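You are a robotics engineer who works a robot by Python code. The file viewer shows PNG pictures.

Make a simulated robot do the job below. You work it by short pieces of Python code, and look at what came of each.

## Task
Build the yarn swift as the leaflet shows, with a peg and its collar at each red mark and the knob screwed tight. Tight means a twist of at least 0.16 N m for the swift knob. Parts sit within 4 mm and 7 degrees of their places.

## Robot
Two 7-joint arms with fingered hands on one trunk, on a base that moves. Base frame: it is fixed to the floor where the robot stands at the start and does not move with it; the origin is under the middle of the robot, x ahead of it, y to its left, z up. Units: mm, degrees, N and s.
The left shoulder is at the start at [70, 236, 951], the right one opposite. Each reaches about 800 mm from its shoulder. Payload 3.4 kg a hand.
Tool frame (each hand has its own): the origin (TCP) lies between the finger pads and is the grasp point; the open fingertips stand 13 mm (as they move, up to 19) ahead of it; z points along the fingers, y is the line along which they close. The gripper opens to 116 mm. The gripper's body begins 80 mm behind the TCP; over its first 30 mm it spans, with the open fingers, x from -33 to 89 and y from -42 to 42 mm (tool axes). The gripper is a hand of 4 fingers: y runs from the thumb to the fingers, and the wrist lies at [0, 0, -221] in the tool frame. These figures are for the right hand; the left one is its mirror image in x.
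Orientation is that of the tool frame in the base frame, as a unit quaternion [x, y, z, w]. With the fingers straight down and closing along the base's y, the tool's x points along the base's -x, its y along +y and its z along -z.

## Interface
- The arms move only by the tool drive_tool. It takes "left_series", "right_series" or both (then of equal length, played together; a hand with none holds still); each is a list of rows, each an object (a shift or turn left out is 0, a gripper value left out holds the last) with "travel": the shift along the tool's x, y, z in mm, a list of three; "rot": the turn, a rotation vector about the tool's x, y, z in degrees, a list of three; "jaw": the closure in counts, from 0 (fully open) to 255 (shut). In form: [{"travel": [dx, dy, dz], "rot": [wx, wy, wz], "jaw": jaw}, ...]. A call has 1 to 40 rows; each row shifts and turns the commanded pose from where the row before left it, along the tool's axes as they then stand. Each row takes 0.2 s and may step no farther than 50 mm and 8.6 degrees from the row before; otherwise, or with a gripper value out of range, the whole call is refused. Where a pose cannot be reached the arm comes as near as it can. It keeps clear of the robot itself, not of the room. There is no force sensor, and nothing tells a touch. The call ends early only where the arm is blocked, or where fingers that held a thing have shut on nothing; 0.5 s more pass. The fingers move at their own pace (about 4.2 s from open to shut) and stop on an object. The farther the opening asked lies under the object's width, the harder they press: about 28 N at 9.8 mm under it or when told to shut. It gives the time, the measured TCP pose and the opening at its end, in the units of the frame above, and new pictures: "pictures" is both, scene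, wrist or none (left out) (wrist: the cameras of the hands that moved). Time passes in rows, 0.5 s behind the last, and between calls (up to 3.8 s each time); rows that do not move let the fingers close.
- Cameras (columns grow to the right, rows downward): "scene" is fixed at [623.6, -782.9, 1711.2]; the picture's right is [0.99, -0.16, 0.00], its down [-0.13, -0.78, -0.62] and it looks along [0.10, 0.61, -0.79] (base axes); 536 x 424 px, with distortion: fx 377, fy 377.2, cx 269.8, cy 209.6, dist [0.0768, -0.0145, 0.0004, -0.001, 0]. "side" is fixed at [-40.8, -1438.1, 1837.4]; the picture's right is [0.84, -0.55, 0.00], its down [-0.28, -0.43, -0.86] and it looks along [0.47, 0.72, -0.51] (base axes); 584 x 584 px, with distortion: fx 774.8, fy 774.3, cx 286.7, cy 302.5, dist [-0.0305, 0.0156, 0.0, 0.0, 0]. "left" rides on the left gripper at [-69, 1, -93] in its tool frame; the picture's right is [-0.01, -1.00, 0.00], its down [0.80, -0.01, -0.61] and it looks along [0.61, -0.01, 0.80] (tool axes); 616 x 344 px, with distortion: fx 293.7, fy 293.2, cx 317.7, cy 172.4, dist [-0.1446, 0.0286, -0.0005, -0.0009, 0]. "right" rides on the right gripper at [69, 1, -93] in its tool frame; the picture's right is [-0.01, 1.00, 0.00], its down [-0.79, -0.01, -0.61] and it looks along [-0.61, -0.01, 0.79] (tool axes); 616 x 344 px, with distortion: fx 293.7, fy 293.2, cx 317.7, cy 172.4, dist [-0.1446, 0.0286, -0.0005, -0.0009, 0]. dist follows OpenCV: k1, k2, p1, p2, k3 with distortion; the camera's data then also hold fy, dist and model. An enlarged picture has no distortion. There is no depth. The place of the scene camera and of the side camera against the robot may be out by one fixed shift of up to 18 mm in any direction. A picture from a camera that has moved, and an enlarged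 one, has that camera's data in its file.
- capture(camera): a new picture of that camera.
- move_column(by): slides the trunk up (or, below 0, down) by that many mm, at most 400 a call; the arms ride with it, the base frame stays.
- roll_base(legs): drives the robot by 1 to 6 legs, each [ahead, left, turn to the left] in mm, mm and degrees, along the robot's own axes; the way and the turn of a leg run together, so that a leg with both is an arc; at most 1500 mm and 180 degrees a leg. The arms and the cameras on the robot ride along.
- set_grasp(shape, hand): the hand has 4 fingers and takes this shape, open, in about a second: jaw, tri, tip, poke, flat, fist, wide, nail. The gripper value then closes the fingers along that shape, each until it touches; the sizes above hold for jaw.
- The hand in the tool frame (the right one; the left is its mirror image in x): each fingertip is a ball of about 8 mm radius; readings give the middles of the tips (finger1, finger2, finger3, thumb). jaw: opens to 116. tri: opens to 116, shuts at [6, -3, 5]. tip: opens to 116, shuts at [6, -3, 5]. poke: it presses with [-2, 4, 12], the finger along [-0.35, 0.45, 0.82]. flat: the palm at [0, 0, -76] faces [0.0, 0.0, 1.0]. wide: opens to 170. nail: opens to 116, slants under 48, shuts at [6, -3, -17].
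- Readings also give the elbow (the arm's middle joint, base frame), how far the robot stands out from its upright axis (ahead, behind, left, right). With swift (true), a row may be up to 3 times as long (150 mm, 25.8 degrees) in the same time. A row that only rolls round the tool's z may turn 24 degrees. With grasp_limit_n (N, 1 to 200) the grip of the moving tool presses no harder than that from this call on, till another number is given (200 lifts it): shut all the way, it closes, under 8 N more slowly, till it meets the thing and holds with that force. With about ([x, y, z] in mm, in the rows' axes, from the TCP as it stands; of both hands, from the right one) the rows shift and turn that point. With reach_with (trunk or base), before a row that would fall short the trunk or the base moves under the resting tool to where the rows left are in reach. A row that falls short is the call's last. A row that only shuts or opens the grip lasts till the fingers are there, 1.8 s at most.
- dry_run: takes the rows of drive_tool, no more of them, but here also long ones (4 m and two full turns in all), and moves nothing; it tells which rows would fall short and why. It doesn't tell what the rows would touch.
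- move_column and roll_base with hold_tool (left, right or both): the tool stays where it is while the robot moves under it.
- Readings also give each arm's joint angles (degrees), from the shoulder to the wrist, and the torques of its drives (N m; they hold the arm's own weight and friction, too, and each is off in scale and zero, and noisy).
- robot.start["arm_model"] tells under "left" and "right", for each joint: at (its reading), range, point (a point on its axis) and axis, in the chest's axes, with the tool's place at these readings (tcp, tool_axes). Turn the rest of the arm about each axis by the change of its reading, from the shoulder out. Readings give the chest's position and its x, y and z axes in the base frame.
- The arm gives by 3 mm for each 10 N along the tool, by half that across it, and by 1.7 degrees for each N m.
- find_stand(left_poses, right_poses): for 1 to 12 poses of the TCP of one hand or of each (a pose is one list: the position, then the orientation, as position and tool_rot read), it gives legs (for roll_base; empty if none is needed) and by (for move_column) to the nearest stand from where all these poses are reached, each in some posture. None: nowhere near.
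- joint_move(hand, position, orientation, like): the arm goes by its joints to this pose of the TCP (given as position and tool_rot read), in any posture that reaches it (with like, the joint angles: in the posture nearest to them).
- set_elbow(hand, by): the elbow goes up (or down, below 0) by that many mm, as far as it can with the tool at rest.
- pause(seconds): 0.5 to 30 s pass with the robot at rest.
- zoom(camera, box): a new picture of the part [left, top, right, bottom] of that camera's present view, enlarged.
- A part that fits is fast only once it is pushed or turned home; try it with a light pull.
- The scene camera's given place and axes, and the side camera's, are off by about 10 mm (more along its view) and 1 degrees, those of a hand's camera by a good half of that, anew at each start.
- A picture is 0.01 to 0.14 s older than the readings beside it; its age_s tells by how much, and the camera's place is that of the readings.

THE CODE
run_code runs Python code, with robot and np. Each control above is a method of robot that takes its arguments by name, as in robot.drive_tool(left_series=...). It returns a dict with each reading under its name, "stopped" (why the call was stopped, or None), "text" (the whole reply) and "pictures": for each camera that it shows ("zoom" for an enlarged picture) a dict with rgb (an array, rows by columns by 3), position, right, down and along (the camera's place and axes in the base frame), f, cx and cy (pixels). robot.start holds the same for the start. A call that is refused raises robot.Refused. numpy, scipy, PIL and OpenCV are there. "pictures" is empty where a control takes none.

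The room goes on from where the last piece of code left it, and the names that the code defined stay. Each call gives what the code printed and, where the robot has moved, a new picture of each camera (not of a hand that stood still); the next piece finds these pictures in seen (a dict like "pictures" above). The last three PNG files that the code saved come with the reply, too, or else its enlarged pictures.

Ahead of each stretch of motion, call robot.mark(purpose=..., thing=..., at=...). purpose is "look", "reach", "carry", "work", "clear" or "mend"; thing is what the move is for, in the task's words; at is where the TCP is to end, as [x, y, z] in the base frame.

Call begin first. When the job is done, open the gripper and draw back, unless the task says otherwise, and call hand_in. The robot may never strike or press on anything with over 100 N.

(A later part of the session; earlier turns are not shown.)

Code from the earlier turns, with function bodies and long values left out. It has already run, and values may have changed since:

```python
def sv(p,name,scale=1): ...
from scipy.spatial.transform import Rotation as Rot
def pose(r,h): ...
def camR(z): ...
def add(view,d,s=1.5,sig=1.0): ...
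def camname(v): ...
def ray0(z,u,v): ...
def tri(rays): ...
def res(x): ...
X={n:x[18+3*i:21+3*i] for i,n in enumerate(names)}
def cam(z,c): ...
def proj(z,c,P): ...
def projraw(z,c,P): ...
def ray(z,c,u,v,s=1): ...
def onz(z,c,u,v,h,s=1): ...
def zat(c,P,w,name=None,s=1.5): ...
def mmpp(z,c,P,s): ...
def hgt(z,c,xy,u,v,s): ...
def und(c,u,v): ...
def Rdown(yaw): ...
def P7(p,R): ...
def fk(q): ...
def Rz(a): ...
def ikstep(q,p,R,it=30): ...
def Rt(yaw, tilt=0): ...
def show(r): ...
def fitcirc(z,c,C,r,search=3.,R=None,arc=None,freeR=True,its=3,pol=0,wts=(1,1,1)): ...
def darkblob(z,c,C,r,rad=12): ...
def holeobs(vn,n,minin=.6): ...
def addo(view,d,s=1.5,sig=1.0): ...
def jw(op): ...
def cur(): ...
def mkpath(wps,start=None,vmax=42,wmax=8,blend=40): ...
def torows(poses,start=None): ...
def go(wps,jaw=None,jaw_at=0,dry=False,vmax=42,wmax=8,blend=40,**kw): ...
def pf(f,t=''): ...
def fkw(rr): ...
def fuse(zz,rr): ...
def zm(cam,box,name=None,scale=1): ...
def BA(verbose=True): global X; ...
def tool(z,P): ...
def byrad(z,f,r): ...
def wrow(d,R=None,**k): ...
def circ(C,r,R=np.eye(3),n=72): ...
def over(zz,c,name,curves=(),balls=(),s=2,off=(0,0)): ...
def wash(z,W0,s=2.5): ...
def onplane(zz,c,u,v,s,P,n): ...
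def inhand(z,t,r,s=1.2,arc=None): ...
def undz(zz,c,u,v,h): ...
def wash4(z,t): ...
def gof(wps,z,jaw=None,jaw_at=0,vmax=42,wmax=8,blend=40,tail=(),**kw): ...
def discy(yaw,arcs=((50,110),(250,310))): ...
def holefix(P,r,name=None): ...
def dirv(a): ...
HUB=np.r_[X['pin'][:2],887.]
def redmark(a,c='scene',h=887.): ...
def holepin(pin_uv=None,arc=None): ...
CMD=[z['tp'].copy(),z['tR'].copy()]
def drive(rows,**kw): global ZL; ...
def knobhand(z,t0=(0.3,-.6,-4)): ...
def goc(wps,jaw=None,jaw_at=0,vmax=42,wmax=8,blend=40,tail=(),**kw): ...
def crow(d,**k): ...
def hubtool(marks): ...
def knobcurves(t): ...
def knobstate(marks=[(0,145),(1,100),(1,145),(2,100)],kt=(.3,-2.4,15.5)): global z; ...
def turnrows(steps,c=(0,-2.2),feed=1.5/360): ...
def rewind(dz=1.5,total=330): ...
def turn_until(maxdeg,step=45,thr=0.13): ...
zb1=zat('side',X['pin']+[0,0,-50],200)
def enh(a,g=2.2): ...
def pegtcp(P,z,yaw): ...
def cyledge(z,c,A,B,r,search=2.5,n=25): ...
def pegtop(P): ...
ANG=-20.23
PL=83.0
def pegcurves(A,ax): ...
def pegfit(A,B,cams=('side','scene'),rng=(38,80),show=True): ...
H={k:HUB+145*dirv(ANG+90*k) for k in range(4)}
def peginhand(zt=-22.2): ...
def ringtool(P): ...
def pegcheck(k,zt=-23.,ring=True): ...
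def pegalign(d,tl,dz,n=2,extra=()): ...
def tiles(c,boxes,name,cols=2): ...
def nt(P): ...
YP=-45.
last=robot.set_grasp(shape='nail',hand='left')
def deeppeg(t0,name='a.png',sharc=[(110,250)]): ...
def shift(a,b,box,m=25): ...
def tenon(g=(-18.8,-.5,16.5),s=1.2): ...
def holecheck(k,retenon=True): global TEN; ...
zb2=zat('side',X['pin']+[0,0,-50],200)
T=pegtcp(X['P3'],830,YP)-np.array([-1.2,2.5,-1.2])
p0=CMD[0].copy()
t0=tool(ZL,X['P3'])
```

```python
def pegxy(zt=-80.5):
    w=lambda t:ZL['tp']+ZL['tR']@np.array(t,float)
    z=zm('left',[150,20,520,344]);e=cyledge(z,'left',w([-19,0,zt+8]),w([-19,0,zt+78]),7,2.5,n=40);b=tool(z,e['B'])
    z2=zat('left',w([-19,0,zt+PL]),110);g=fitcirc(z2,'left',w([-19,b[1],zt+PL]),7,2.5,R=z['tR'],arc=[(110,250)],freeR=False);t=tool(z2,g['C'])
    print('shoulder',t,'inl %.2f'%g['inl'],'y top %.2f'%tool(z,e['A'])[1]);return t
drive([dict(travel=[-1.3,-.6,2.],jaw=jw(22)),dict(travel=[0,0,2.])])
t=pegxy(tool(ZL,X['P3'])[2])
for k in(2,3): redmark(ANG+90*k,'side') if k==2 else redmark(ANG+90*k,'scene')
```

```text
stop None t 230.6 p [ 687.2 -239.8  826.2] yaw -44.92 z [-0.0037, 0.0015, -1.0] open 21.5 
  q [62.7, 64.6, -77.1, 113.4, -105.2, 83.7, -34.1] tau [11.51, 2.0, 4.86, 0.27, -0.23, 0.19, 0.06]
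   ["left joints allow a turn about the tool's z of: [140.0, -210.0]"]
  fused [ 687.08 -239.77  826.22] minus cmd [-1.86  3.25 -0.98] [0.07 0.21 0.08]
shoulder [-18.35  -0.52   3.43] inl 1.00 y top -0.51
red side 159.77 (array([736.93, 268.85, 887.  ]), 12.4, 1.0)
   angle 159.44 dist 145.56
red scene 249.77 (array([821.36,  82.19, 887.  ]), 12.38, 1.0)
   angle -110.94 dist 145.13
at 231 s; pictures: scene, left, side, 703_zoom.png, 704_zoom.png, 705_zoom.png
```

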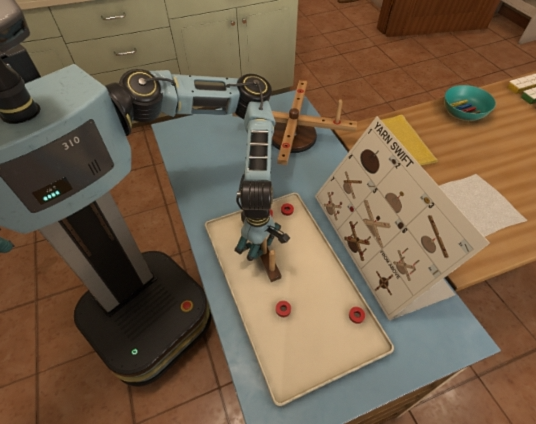

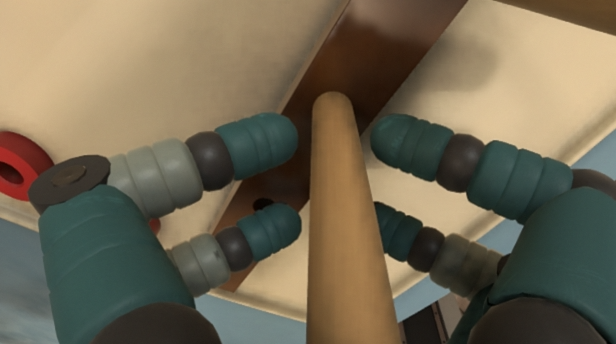

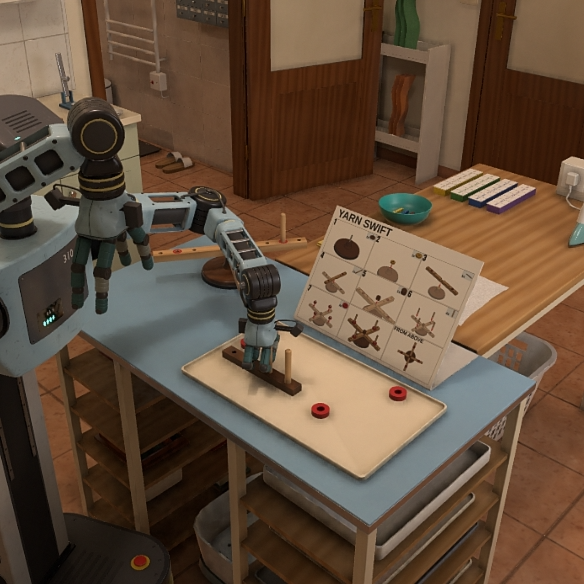

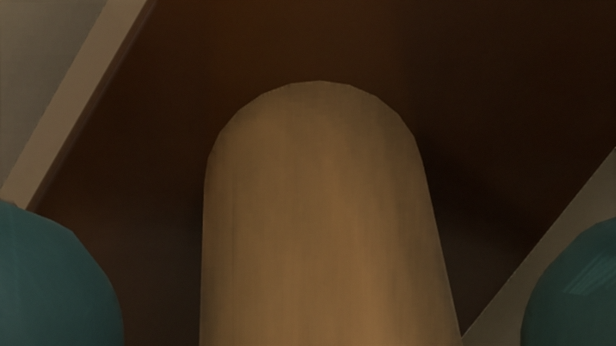

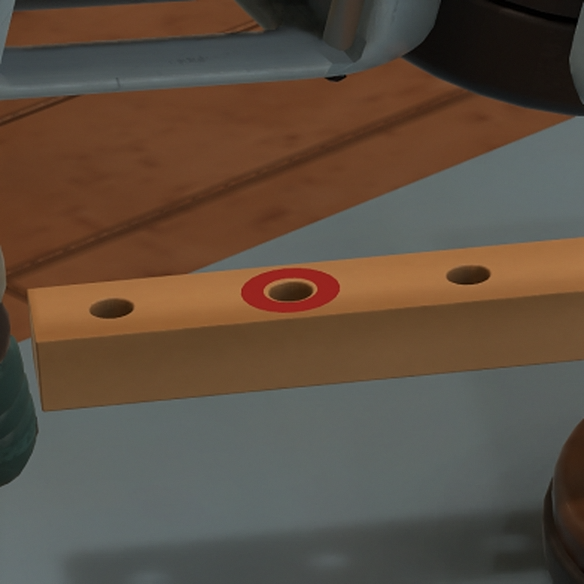

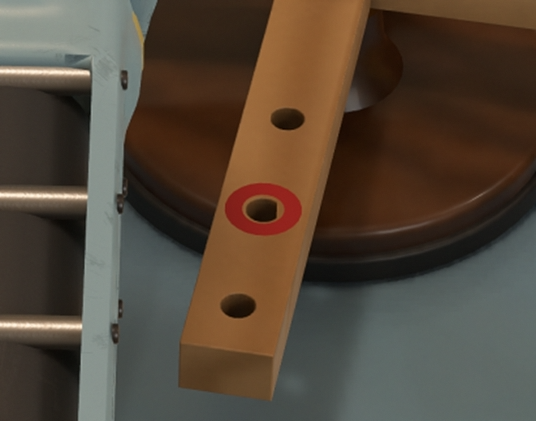

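```python
def go2(pre,wps,tail=(),vmax=42,wmax=8,blend=40,jaw=None,jaw_at=0,dry=False,**kw):
    p,R=CMD[0].copy(),CMD[1].copy()
    for w in pre:
        p=p+R@np.array(w.get('travel',[0,0,0]),float);R=R@Rot.from_rotvec(np.radians(w.get('rot',[0,0,0]))).as_matrix()
    st=(p,R);rows=torows(mkpath(wps,start=st,vmax=vmax,wmax=wmax,blend=blend),start=st)
    if jaw is not None: rows[min(jaw_at,len(rows)-1)]['jaw']=jaw
    rows=list(pre)+rows+list(tail)
    txt=robot.dry_run(left_series=rows)['text']
    if dry: print(len(rows),txt);return
    if not txt.startswith('every row is in reach'): raise RuntimeError(txt)
    drive(rows,**kw);print(len(rows),last['left_fingertips'])
ANG=-20.8;H={k:HUB+145*dirv(ANG+90*k) for k in range(4)}
YH=-60.
T=pegtcp(H[2],887+18+4,YH)-np.array([0.,1.5,-1.])
p0=CMD[0].copy()
pre=[dict(travel=[0,0,.8]),dict(jaw=255)]+[crow([0,0,a]) for a in(4,8,10)]
wps=[(np.r_[p0[:2]+[0,8],925],Rt(YP)),(np.array([735,-20,945.]),Rt(-52)),(np.r_[T[:2],945],Rt(YH)),(T,Rt(YH))]
go2(pre,wps,tail=[dict(travel=[0,0,22])],vmax=38,blend=50,dry=True)
robot.mark(purpose='carry',thing='peg',at=[float(T[0]),float(T[1]),889.])
go2(pre,wps,vmax=38,blend=50)
TEN=tenon()
d=holecheck(2)
```

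```text
25 every row is in reach
left fingertips at the last pose, as now bent (base frame): [[754.0, 279.0, 905.0], [735.0, 312.0, 905.0], [704.0, 294.0, 905.0], [722.0, 260.0, 905.0]]
stop None t 237.8 p [728.6 287.1 909.1] yaw -60.41 z [0.002, 0.0035, -1.0] open 6.3 
  q [-65.1, 25.3, 90.1, 108.9, -108.5, 107.1, -146.6] tau [-6.76, 2.27, 4.58, 0.31, -0.22, 0.16, 0.05]
   ["left joints allow a turn about the tool's z of: [20.0, -320.0]"]
  fused [729.25 286.62 909.18] minus cmd [ 1.08  2.44 -0.82] [ 0.17 -0.02 -0.4 ]
24 [[-19.6, 12.5, -17.6], [19.0, 5.5, -20.3], [18.9, -6.8, -19.5], [-18.5, -11.8, -17.6]]
tenon end [-18.7    0.06  16.5 ] inl 1.00
tenon end [-18.68   0.04  16.5 ] inl 1.00
ring [-19.44  -1.39  22.13] r 12.47 inl 1.00 by rad [-19.63  -1.37  21.64] | hole-tip tool [-0.85 -1.42  3.89] world [-0.81 -1.43 -3.89]
side: hole-tip -0.51 (hand cam 0.14) r 4.98 inl 1.00 ring [-0.74 -0.35  0.  ] u [-0.91  0.41  0.  ]
at 238 s; pictures: scene, left, side, a.png, b.png
```

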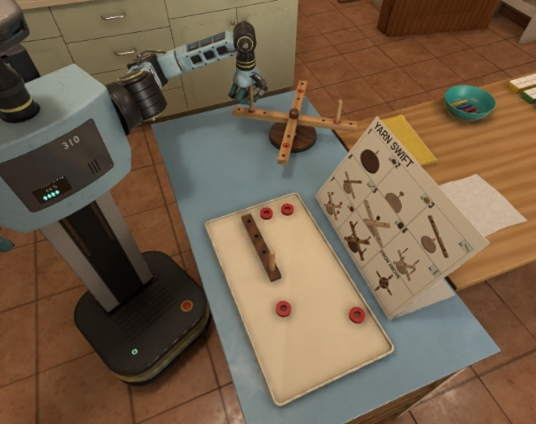

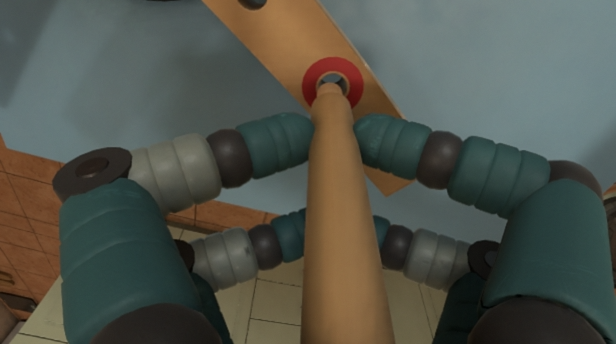

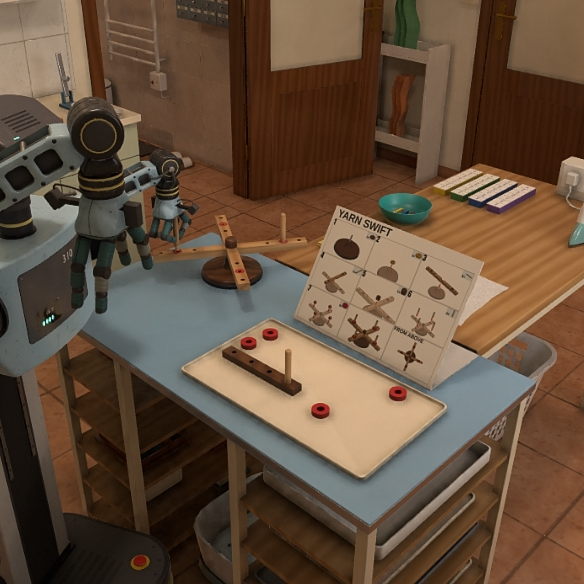

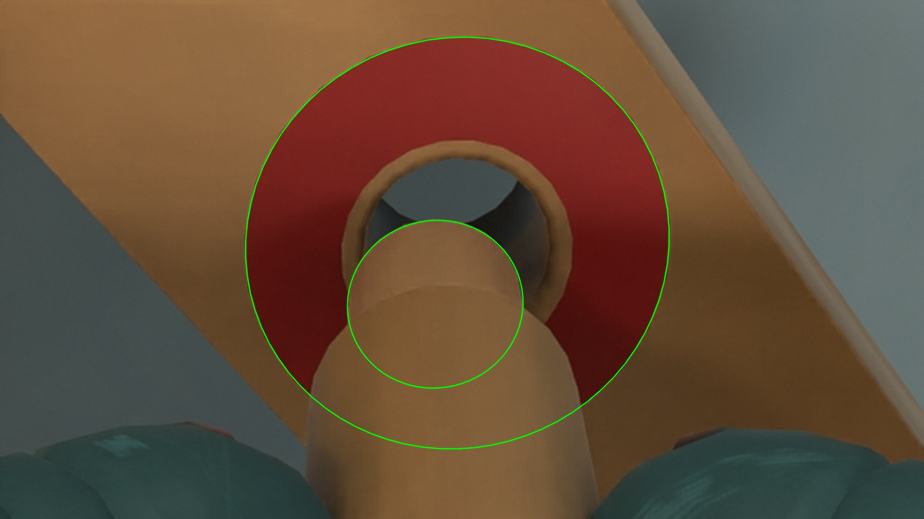

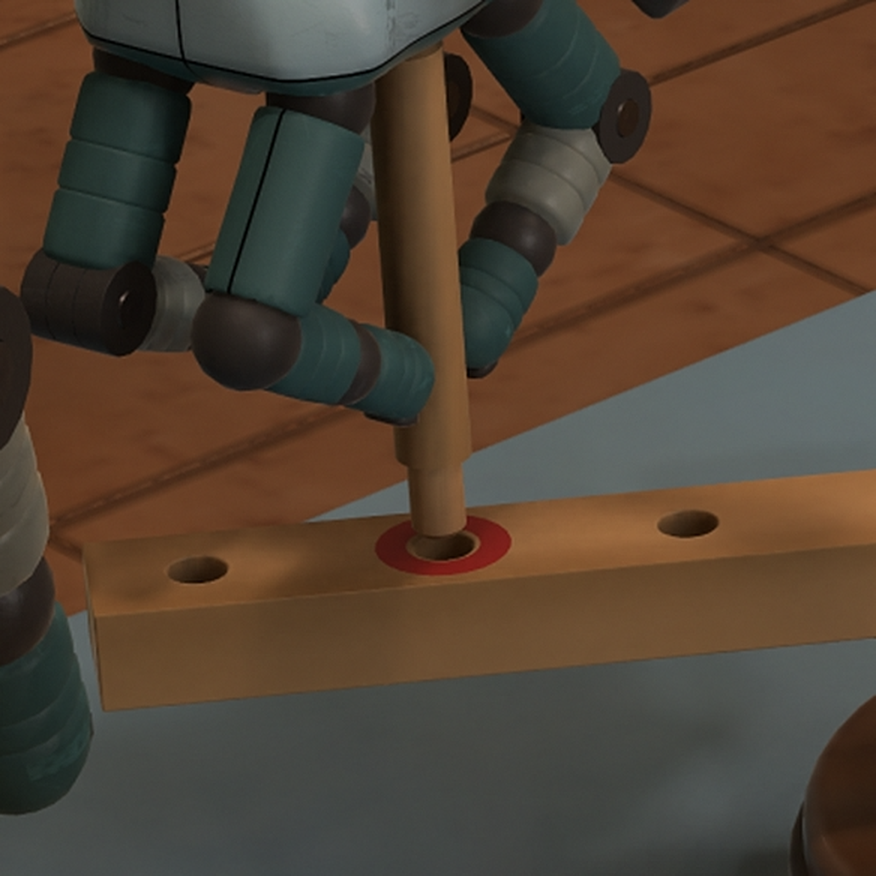

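```python
print(last['left_elbow'])
drive([dict(travel=[-1.2,-1.2,1.6]),dict(travel=[0,0,1.6])])
d=holecheck(2)
```

```text
[434.3, 278.8, 1048.8]
stop None t 238.8 p [728.7 285.4 906.5] yaw -60.26 z [0.0017, -0.001, -1.0] open 6.3 
  q [-64.9, 25.1, 89.6, 109.0, -108.7, 106.7, -146.5] tau [-7.02, 2.26, 4.95, 0.27, -0.22, 0.12, -0.04]
   ["left joints allow a turn about the tool's z of: [20.0, -320.0]"]
  fused [728.41 284.4  906.49] minus cmd [ 0.68  1.86 -0.31] [ 0.   -0.05 -0.28]
tenon end [-18.68   0.07  16.5 ] inl 1.00
ring [-18.66  -0.86  19.49] r 12.46 inl 1.00 by rad [-18.82  -0.84  19.1 ] | hole-tip tool [-0.06 -0.92  1.3 ] world [-0.77 -0.51 -1.3 ]
side: hole-tip -0.14 (hand cam 0.49) r 5.00 inl 0.92 ring [-0.73 -0.33  0.  ] u [-0.91  0.41 -0.  ]
at 239 s; pictures: scene, side, a.png, b.png
```

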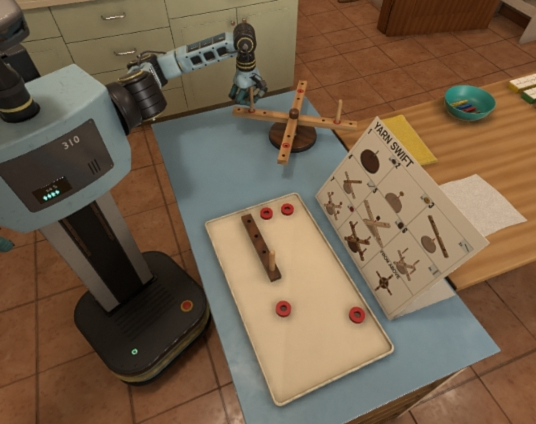

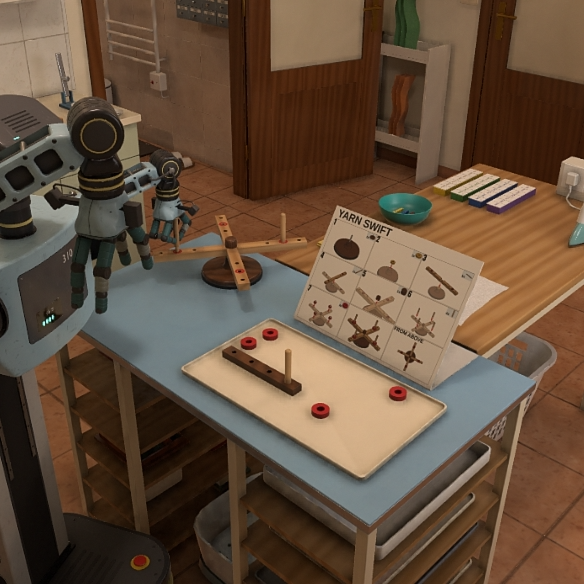

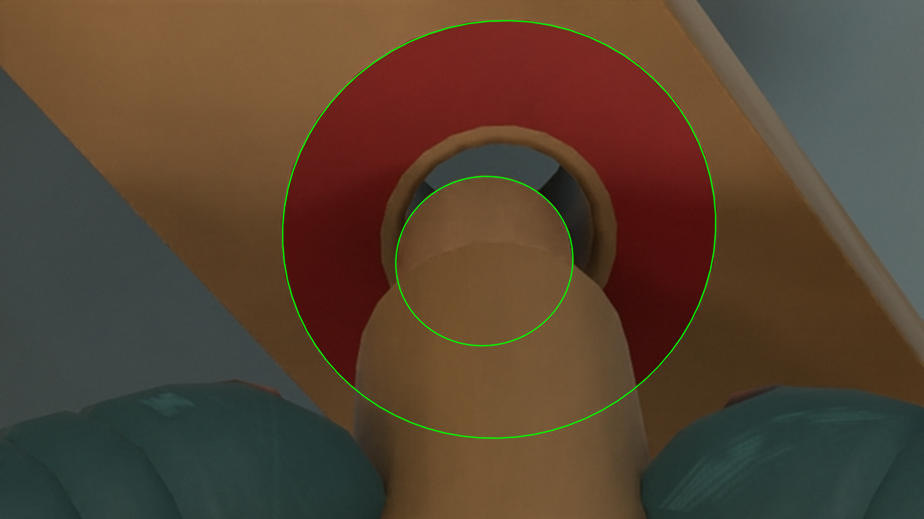

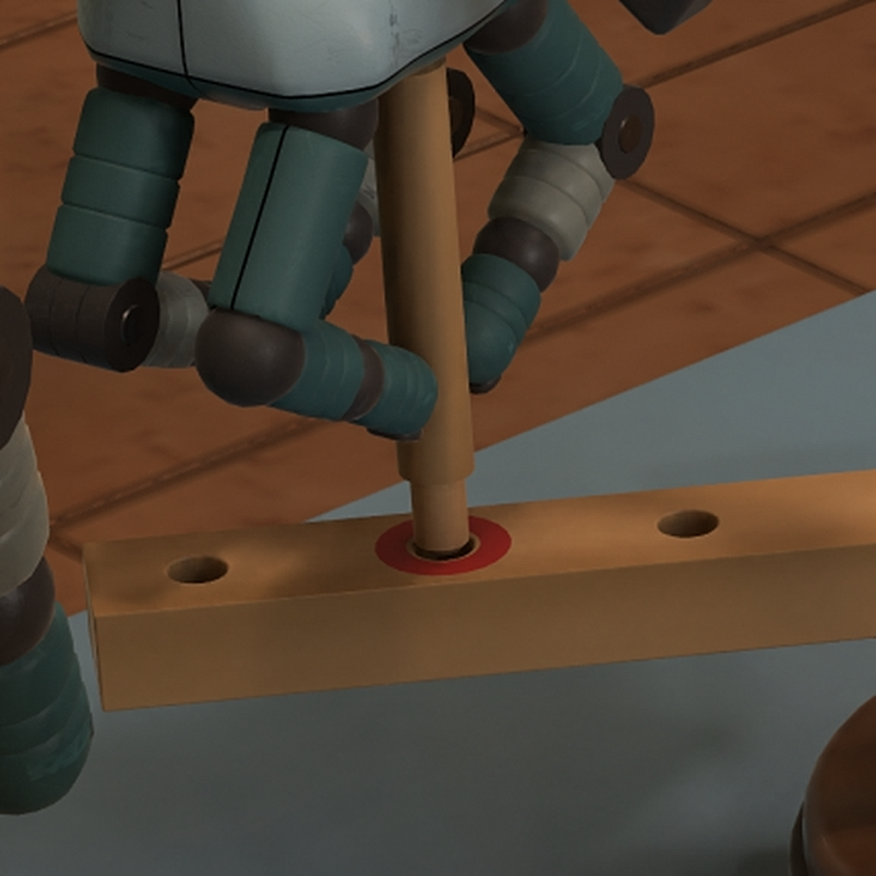

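```python
drive([dict(travel=[-.5,-.8,1.]),dict(travel=[0,0,1.8]),dict(travel=[0,0,1.8])])
d=holecheck(2,False)
```

```text
stop None t 239.7 p [728.3 284.1 901.3] yaw -60.26 z [0.0017, -0.001, -1.0] open 6.3 
  q [-64.8, 24.8, 88.8, 109.1, -109.1, 106.1, -146.6] tau [-7.1, 2.46, 5.03, 0.47, -0.19, 0.14, 0.02]
   ["left joints allow a turn about the tool's z of: [20.0, -320.0]"]
  fused [728.41 283.88 901.29] minus cmd [ 1.12  2.17 -0.91] [-0.01 -0.02 -0.22]
ring [-18.4   -0.21  14.3 ] r 12.49 inl 1.00 by rad [-18.64  -0.19  13.74] | hole-tip tool [ 0.16 -0.27 -3.98] world [-0.31  0.01  3.98]
side: hole-tip -0.30 (hand cam 0.29) r 4.98 inl 0.58 ring [-0.67 -0.15  0.  ] u [-0.91  0.41 -0.  ]
at 240 s; pictures: scene, left, side, a.png, b.png
```

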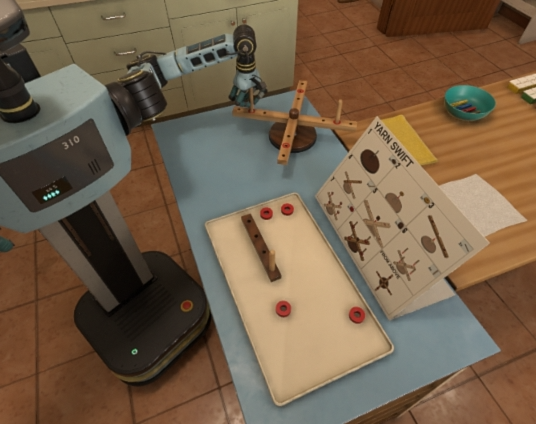

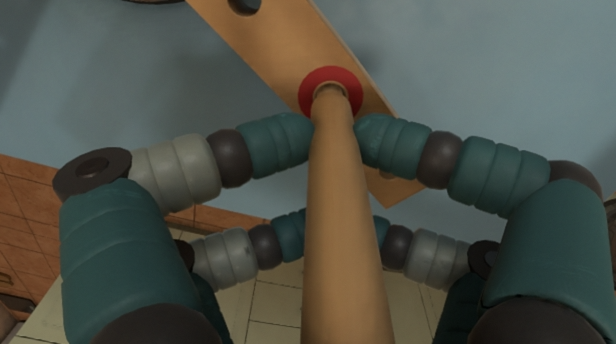

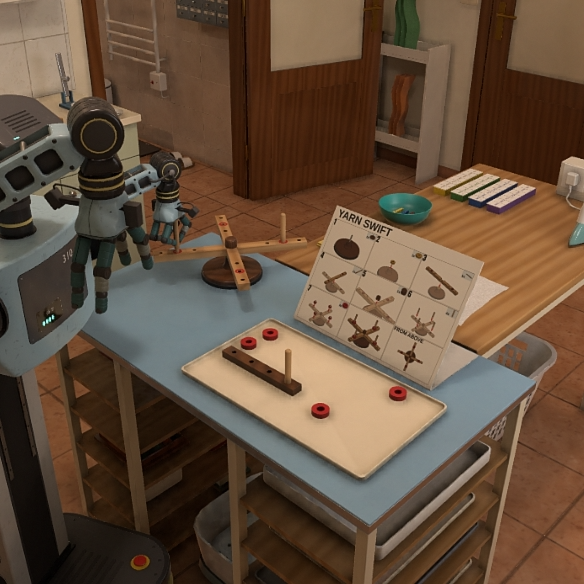

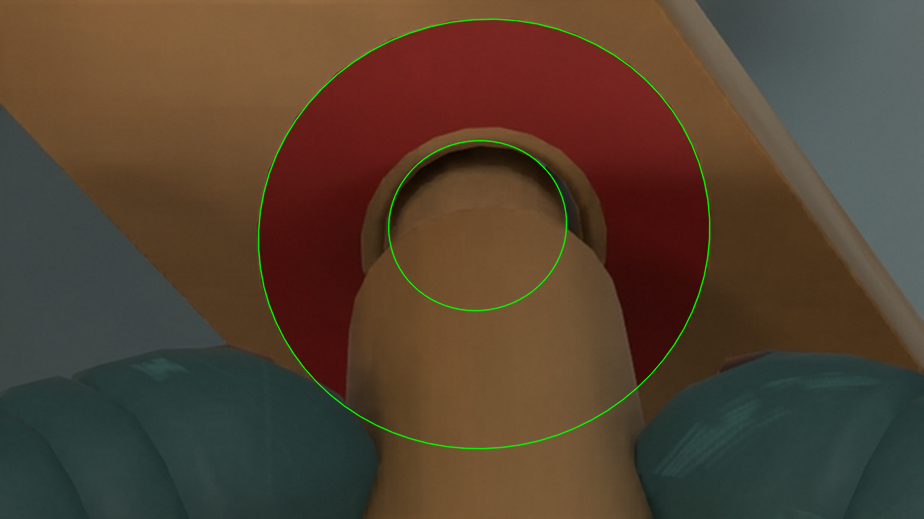

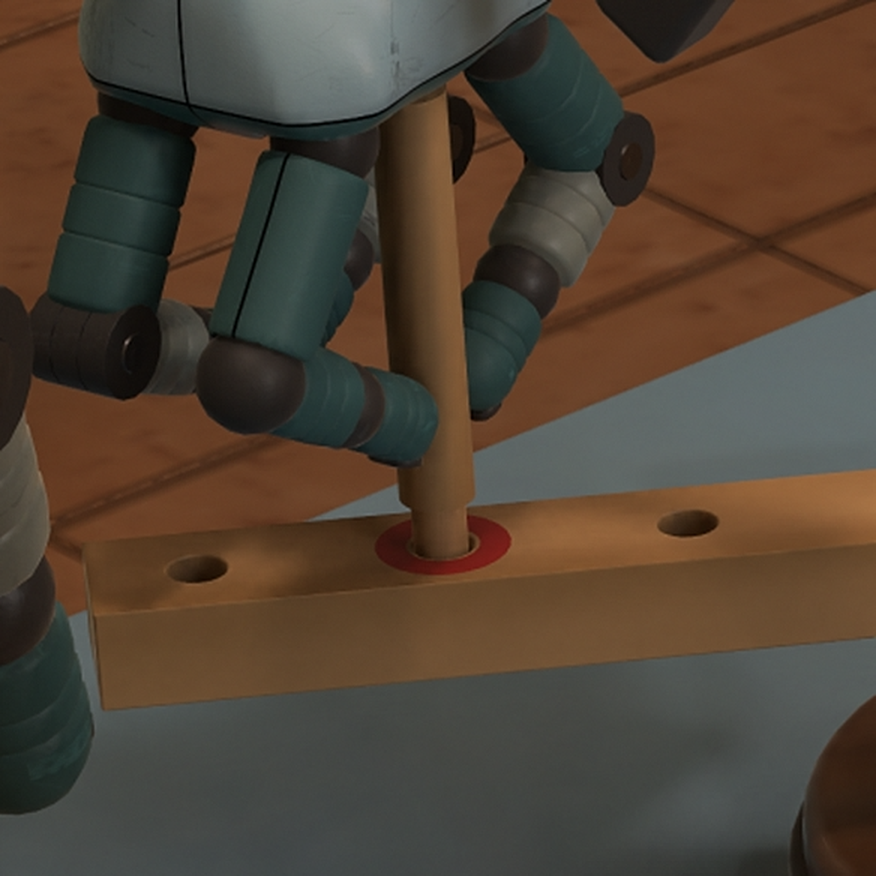

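```python
drive([dict(travel=[0,0,a]) for a in(3,4,4,2.5)])
d=holecheck(2,False)
T=pegtcp(X['P4'],830,YP)-np.array([-1.9,3.5,-1.0])
p0=CMD[0].copy()
wps=[(np.r_[p0[:2],1010],CMD[1].copy()),(np.array([745,-20,1000.]),Rt(-52)),(np.r_[T[:2],955],Rt(YP)),(T,Rt(YP))]
go2([dict(jaw=jw(30))],wps,blend=35,dry=True)
```

```text
stop None t 240.8 p [729.1 285.6 888.3] yaw -60.26 z [0.0017, -0.001, -1.0] open 6.3 
  q [-64.3, 24.1, 86.8, 108.7, -110.2, 104.2, -146.9] tau [-6.85, 2.86, 4.39, 0.29, -0.21, 0.16, 0.0]
   ["left joints allow a turn about the tool's z of: [20.0, -320.0]"]
  fused [728.41 284.38 887.72] minus cmd [ 1.13  2.67 -0.98] [-0.02 -0.05 -0.28]
ring [-19.46  -0.     0.74] r 12.01 inl 0.62 by rad [-17.98  -0.17   3.83] | hole-tip tool [ -0.04  -0.15 -15.71] world [-0.13 -0.1  15.71]
side: hole-tip -2.19 (hand cam 0.06) r 4.82 inl 0.29 ring [ 0.66 -0.68  0.  ] u [-0.91  0.41 -0.  ]
23 left hand would fall short: row 5 (row 5: joint 1, 6 at its end (1 is at the shoulder); short by 39.0 mm and 0.0 degrees; another posture of the arm reaches the last pose; with reach_with the robot looks for a place from which the rows are in reach)
left fingertips at the last pose, as now bent (base frame): [[723.0, -300.0, 848.0], [692.0, -277.0, 850.0], [684.0, -286.0, 850.0], [706.0, -317.0, 848.0]]
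at 241 s; pictures: scene, left, side, a.png, b.png
```

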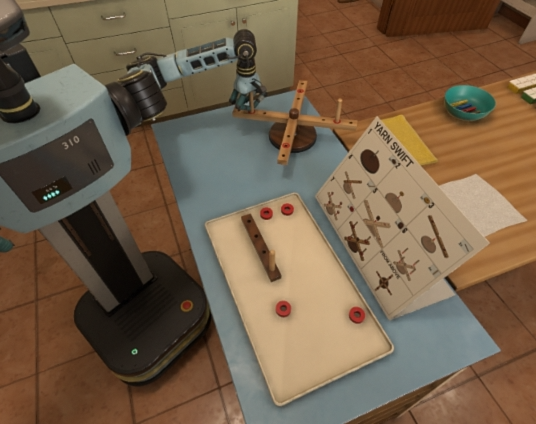

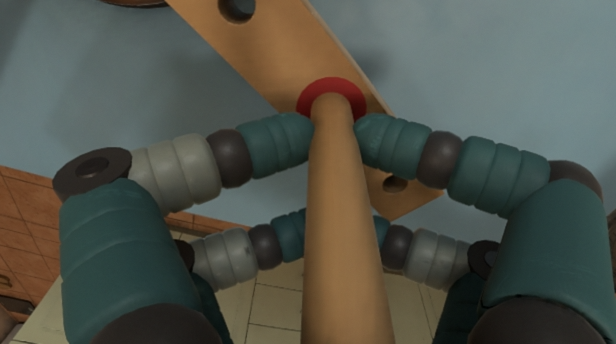

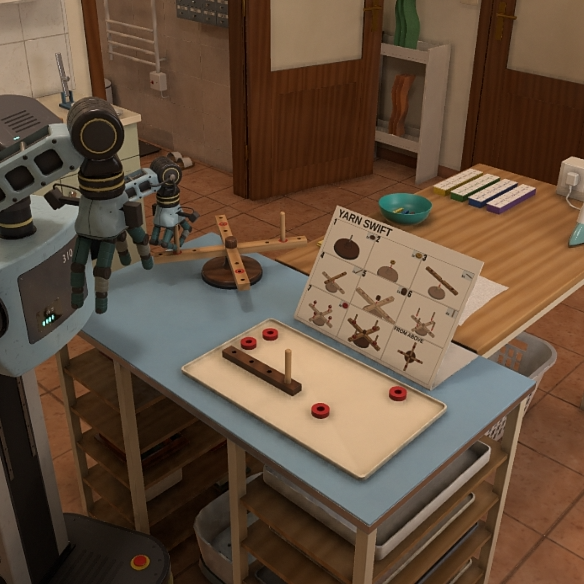

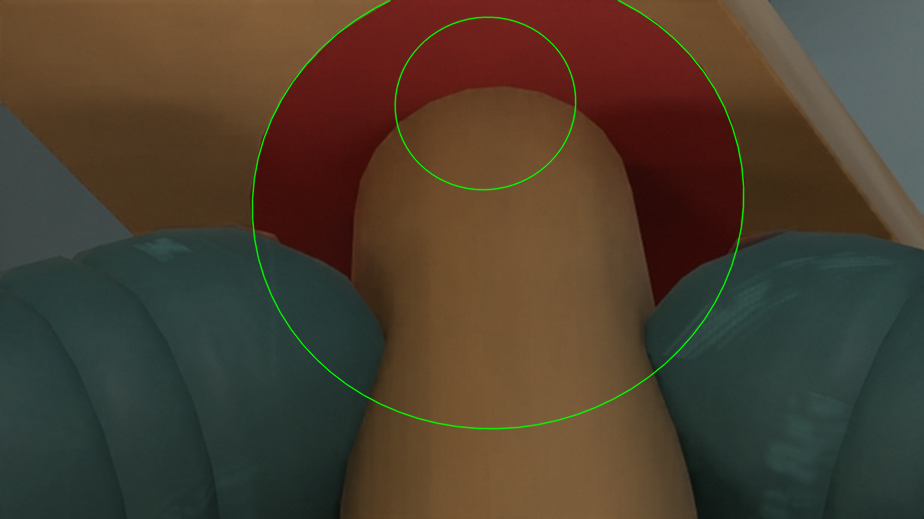

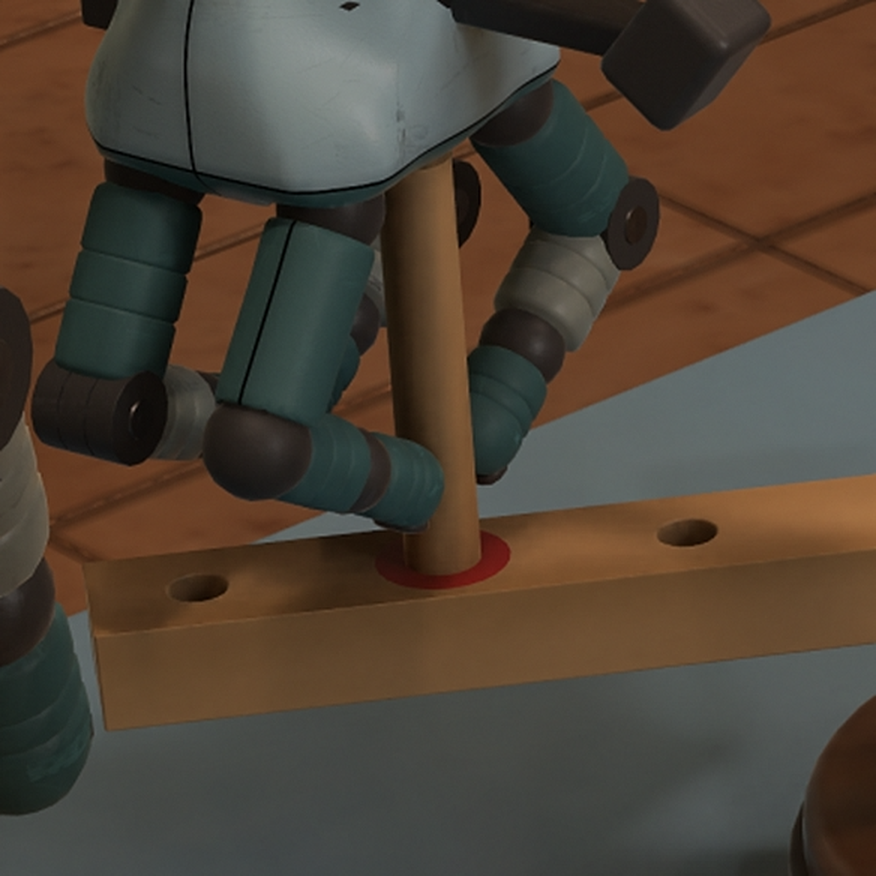

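```python
R0=CMD[1].copy();e=dirv(YH)
wps=[(p0+[0,0,25],R0),(p0+[0,0,55]+95*e,R0),(np.array([750,-20,965.]),Rt(-52)),(np.r_[T[:2],950],Rt(YP)),(T,Rt(YP))]
go2([dict(travel=[0,0,-2.5],jaw=jw(36)),dict(jaw=jw(36))],wps,blend=30,dry=True)
robot.mark(purpose='clear',thing='peg',at=[float(a) for a in wps[1][0]])
drive([dict(travel=[0,0,-2.5]),dict(jaw=jw(36))])
robot.mark(purpose='reach',thing='peg',at=[float(a) for a in T])
go2([],wps,blend=30,jaw=jw(28),jaw_at=9)
print(last['left_elbow'])
t0=tool(ZL,X['P4']);print(t0)
tp=deeppeg(t0)
zs=zat('side',HUB+[0,0,20],200,'b.png',1.5)
```

```text
22 every row is in reach
left fingertips at the last pose, as now bent (base frame): [[723.0, -300.0, 848.0], [692.0, -277.0, 850.0], [684.0, -285.0, 850.0], [706.0, -317.0, 848.0]]
stop None t 242.3 p [727.6 285.1 890.9] yaw -60.26 z [0.0017, -0.001, -1.0] open 34.8 
  q [-64.5, 24.2, 87.2, 108.8, -110.0, 104.5, -146.9] tau [-7.22, 2.55, 4.69, 0.56, -0.17, 0.21, 0.05]
   ["left joints allow a turn about the tool's z of: [20.0, -320.0]"]
  fused [727.8  284.63 890.93] minus cmd [ 0.51  2.92 -0.27] [-0.03 -0.02 -0.29]
stop None t 246.8 p [ 701.7 -297.1  829.9] yaw -45.28 z [-0.0037, 0.0015, -1.0] open 27.9 
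  q [-65.5, 138.2, 40.0, 100.2, -74.9, 55.6, -37.3] tau [16.5, 0.69, 4.06, -1.56, -0.24, 0.14, 0.03]
   ["left joints allow a turn about the tool's z of: [130.0, -210.0]"]
  fused [ 701.91 -296.8   829.96] minus cmd [-0.78  0.25 -1.04] [ 0.14  0.24 -0.3 ]
20 [[-18.8, 23.3, -16.8], [19.2, 22.0, -19.4], [19.0, -21.9, -17.3], [-18.4, -22.2, -16.7]]
[708.5, -42.7, 1218.5]
[-15.55   1.5  -75.85]
sil y 0.64..0.68 r 7.09 inl 0.89 | if upright: x -16.55 top z -76.72 | for top z -75.9: x top -14.51 shoulder -16.20 inl 0.98 1.00
at 247 s; pictures: scene, left, side, a.png, b.png
```

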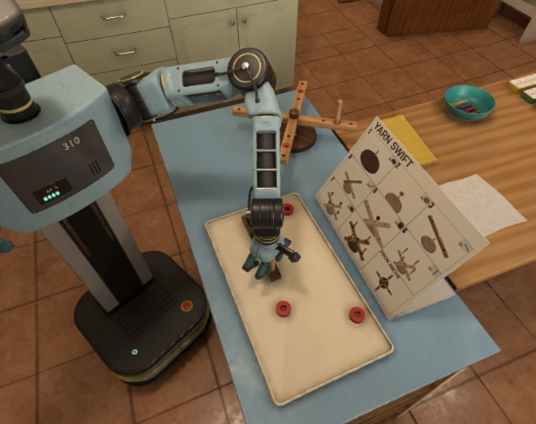

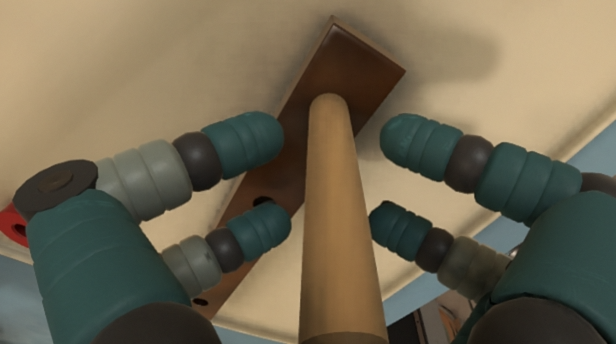

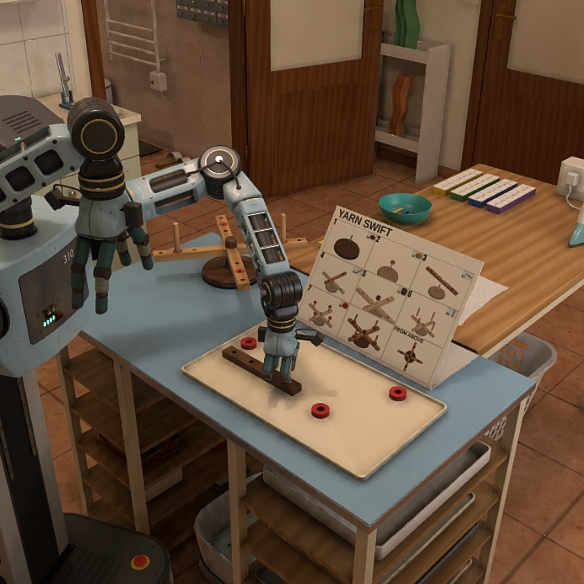

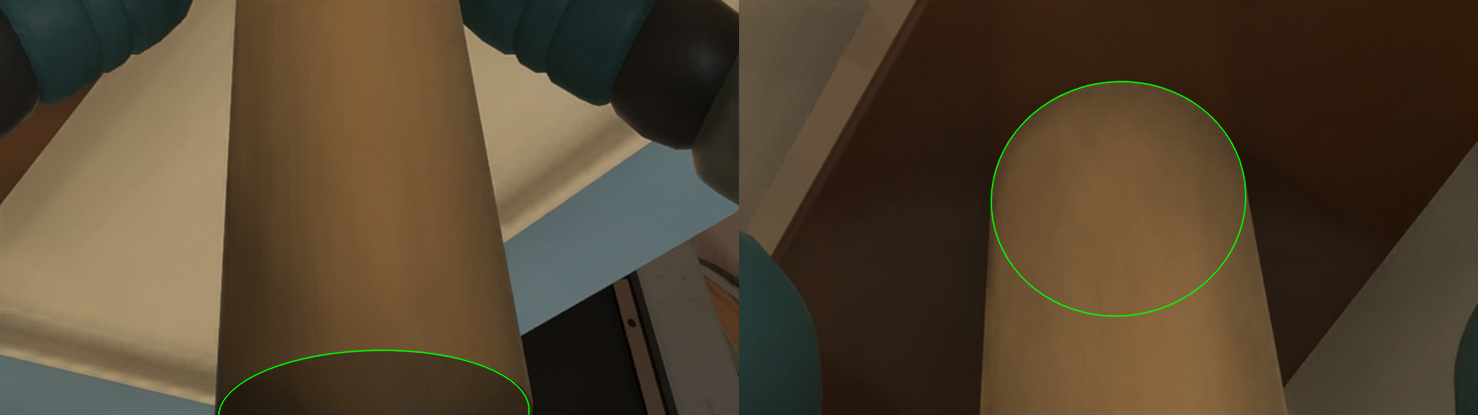

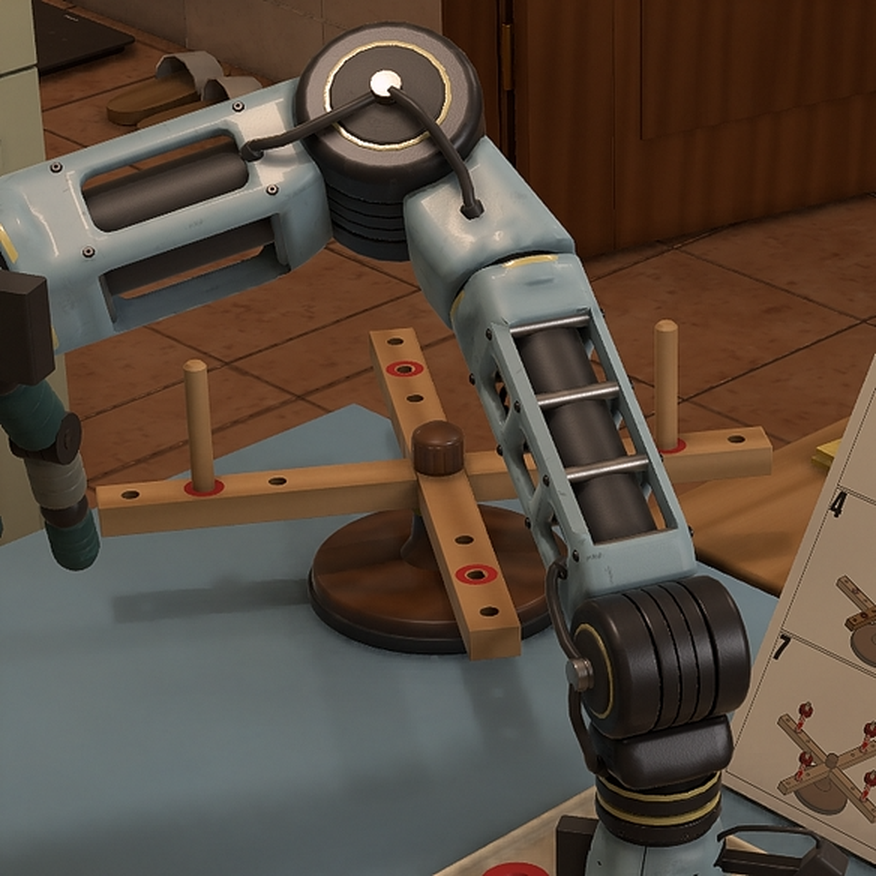

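```python
drive([dict(travel=[1.8,.5,1.8],jaw=jw(22)),dict(travel=[0,0,1.6])])
t=pegxy(tool(ZL,X['P4'])[2]-.4)
a1=redmark(ANG+90,'scene');a3=redmark(ANG+270,'side')
zs=zat('side',X['P4']+[0,0,-35],70,'b.png',1.5)
```

```text
stop None t 247.8 p [ 700.6 -294.3  828.3] yaw -45.28 z [-0.0018, 0.0008, -1.0] open 20.9 
  q [-65.5, 138.0, 39.6, 100.8, -75.4, 55.0, -36.9] tau [15.88, 0.98, 4.47, -1.77, -0.18, 0.16, 0.05]
   ["left joints allow a turn about the tool's z of: [130.0, -210.0]"]
  fused [ 700.45 -294.37  828.21] minus cmd [-1.33  1.06  0.61] [ 0.07  0.19 -0.28]
shoulder [-18.53  -0.01   5.01] inl 1.00 y top 0.11
red scene 69.2 (array([924.84, 353.2 , 887.  ]), 12.35, 1.0)
   angle 69.14 dist 144.97
red side 249.2 (array([821.47,  82.55, 887.  ]), 12.39, 1.0)
   angle -110.95 dist 144.75
at 248 s; pictures: scene, left, side, b.png
```

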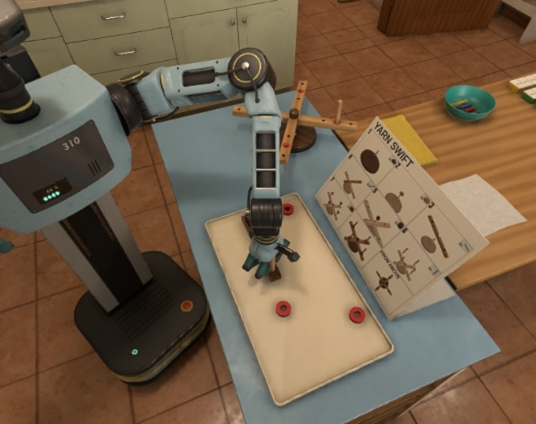

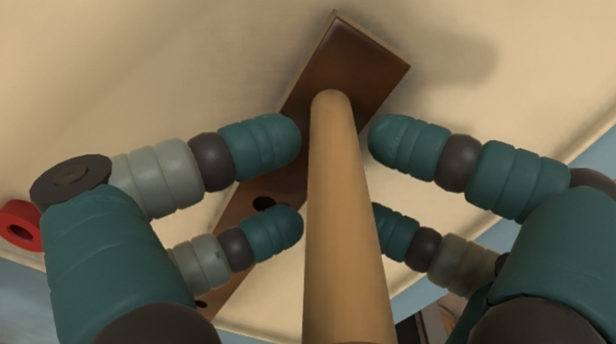

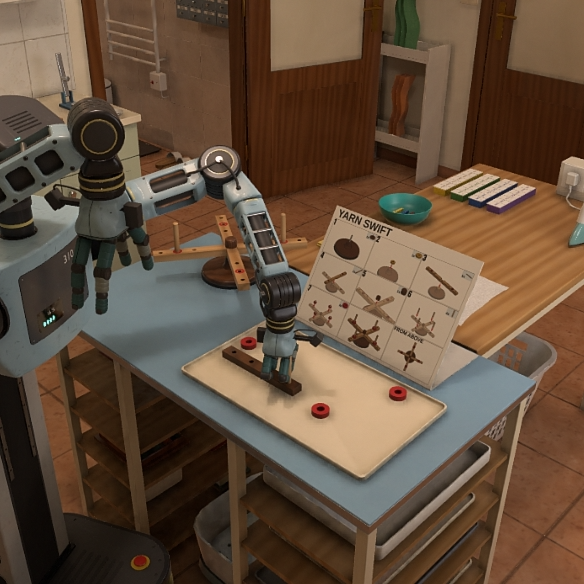

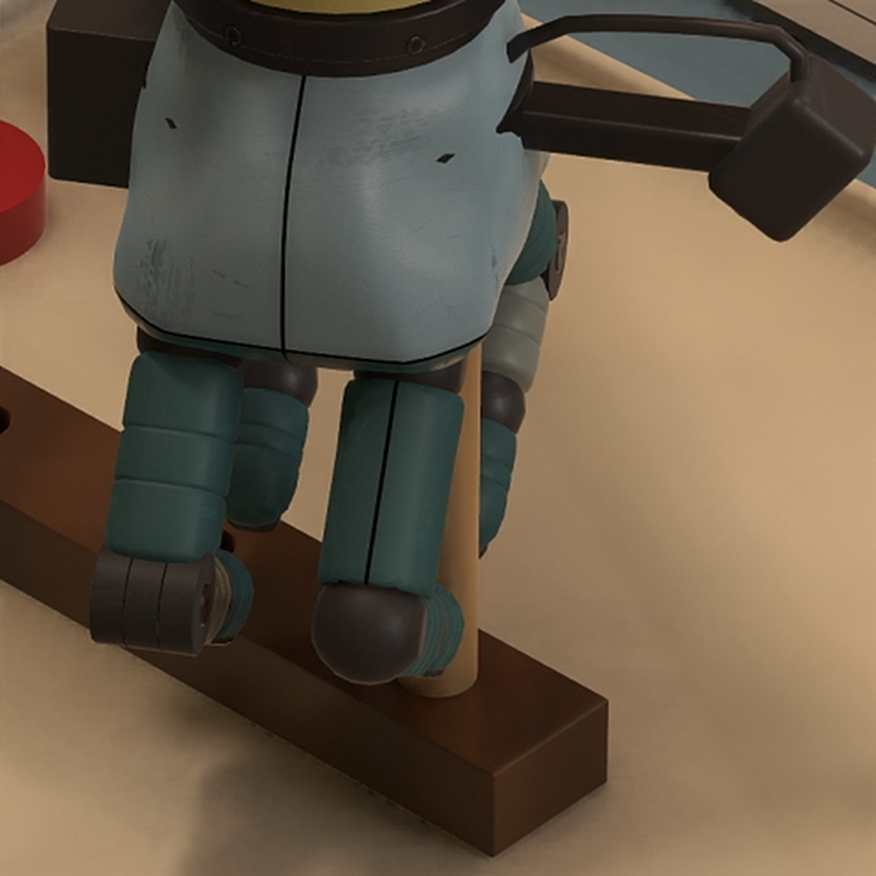

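```python
drive([dict(travel=[0,0,1.8])])
t=pegxy(max(tool(ZL,X['P4'])[2]-.4,-80.7))
assert abs(t[0]+18.7)<1.1 and abs(t[1])<1.5
ANG=-20.9;H={k:HUB+145*dirv(ANG+90*k) for k in range(4)}
YH=-55.
T=pegtcp(H[3],887+18+3.5,YH)-np.array([0.8,1.8,-.8])
p0=CMD[0].copy()
pre=[dict(jaw=255)]+[crow([0,0,a]) for a in(4,8,10)]
wps=[(np.r_[p0[:2]+[0,6],890],Rt(YP)),(np.array([765,-70,940.]),Rt(-50)),(np.r_[T[:2],940],Rt(YH)),(T,Rt(YH))]
go2(pre,wps,tail=[dict(travel=[0,0,22]),dict(travel=[0,0,-110])],vmax=38,blend=50,dry=True)
robot.mark(purpose='carry',thing='peg',at=[float(T[0]),float(T[1]),889.])
go2(pre,wps,vmax=38,blend=50)
TEN=tenon()
d=holecheck(3)
```

```text
stop None t 248.3 p [ 699.1 -293.4  827.4] yaw -45.28 z [-0.0026, -0.0011, -1.0] open 21.1 
  q [-65.6, 138.1, 39.5, 100.8, -75.5, 54.8, -36.8] tau [14.89, 1.18, 3.87, -1.46, -0.21, 0.14, 0.01]
   ["left joints allow a turn about the tool's z of: [130.0, -210.0]"]
  fused [ 699.96 -293.07  827.32] minus cmd [-1.81  2.35  1.52] [-0.01  0.18 -0.29]
shoulder [-18.77  -0.21   4.14] inl 1.00 y top -0.07
21 every row is in reach
left fingertips at the last pose, as now bent (base frame): [[836.0, 93.0, 1013.0], [815.0, 124.0, 1014.0], [783.0, 103.0, 1015.0], [805.0, 71.0, 1013.0]]
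stop None t 253.6 p [810.8  98.9 908.2] yaw -55.28 z [-0.008, 0.0019, -1.0] open 6.0 
  q [-49.2, 49.6, 68.4, 112.5, -109.7, 109.6, -109.2] tau [-0.32, 4.15, 4.52, 0.64, -0.21, 0.09, 0.07]
   ["left joints allow a turn about the tool's z of: [60.0, -280.0]"]
  fused [810.27  98.69 907.97] minus cmd [ 0.48  2.65 -1.33] [ 0.04  0.43 -0.3 ]
19 [[-19.1, 11.6, -18.3], [18.8, 5.8, -19.2], [19.3, -5.9, -18.5], [-18.6, -11.9, -17.4]]
tenon end [-19.52   0.11  16.5 ] inl 0.98
tenon end [-19.51   0.12  16.5 ] inl 0.96
ring [-19.77  -1.15  20.87] r 12.48 inl 1.00 by rad [-19.99  -1.12  20.31] | hole-tip tool [-0.37 -1.25  2.59] world [-0.84 -1.01 -2.58]
side: hole-tip -0.39 (hand cam 0.21) r 4.95 inl 0.96 ring [-0.02  0.4   0.  ] u [-0.87  0.49  0.01]
at 254 s; pictures: scene, left, side, a.png, b.png
```

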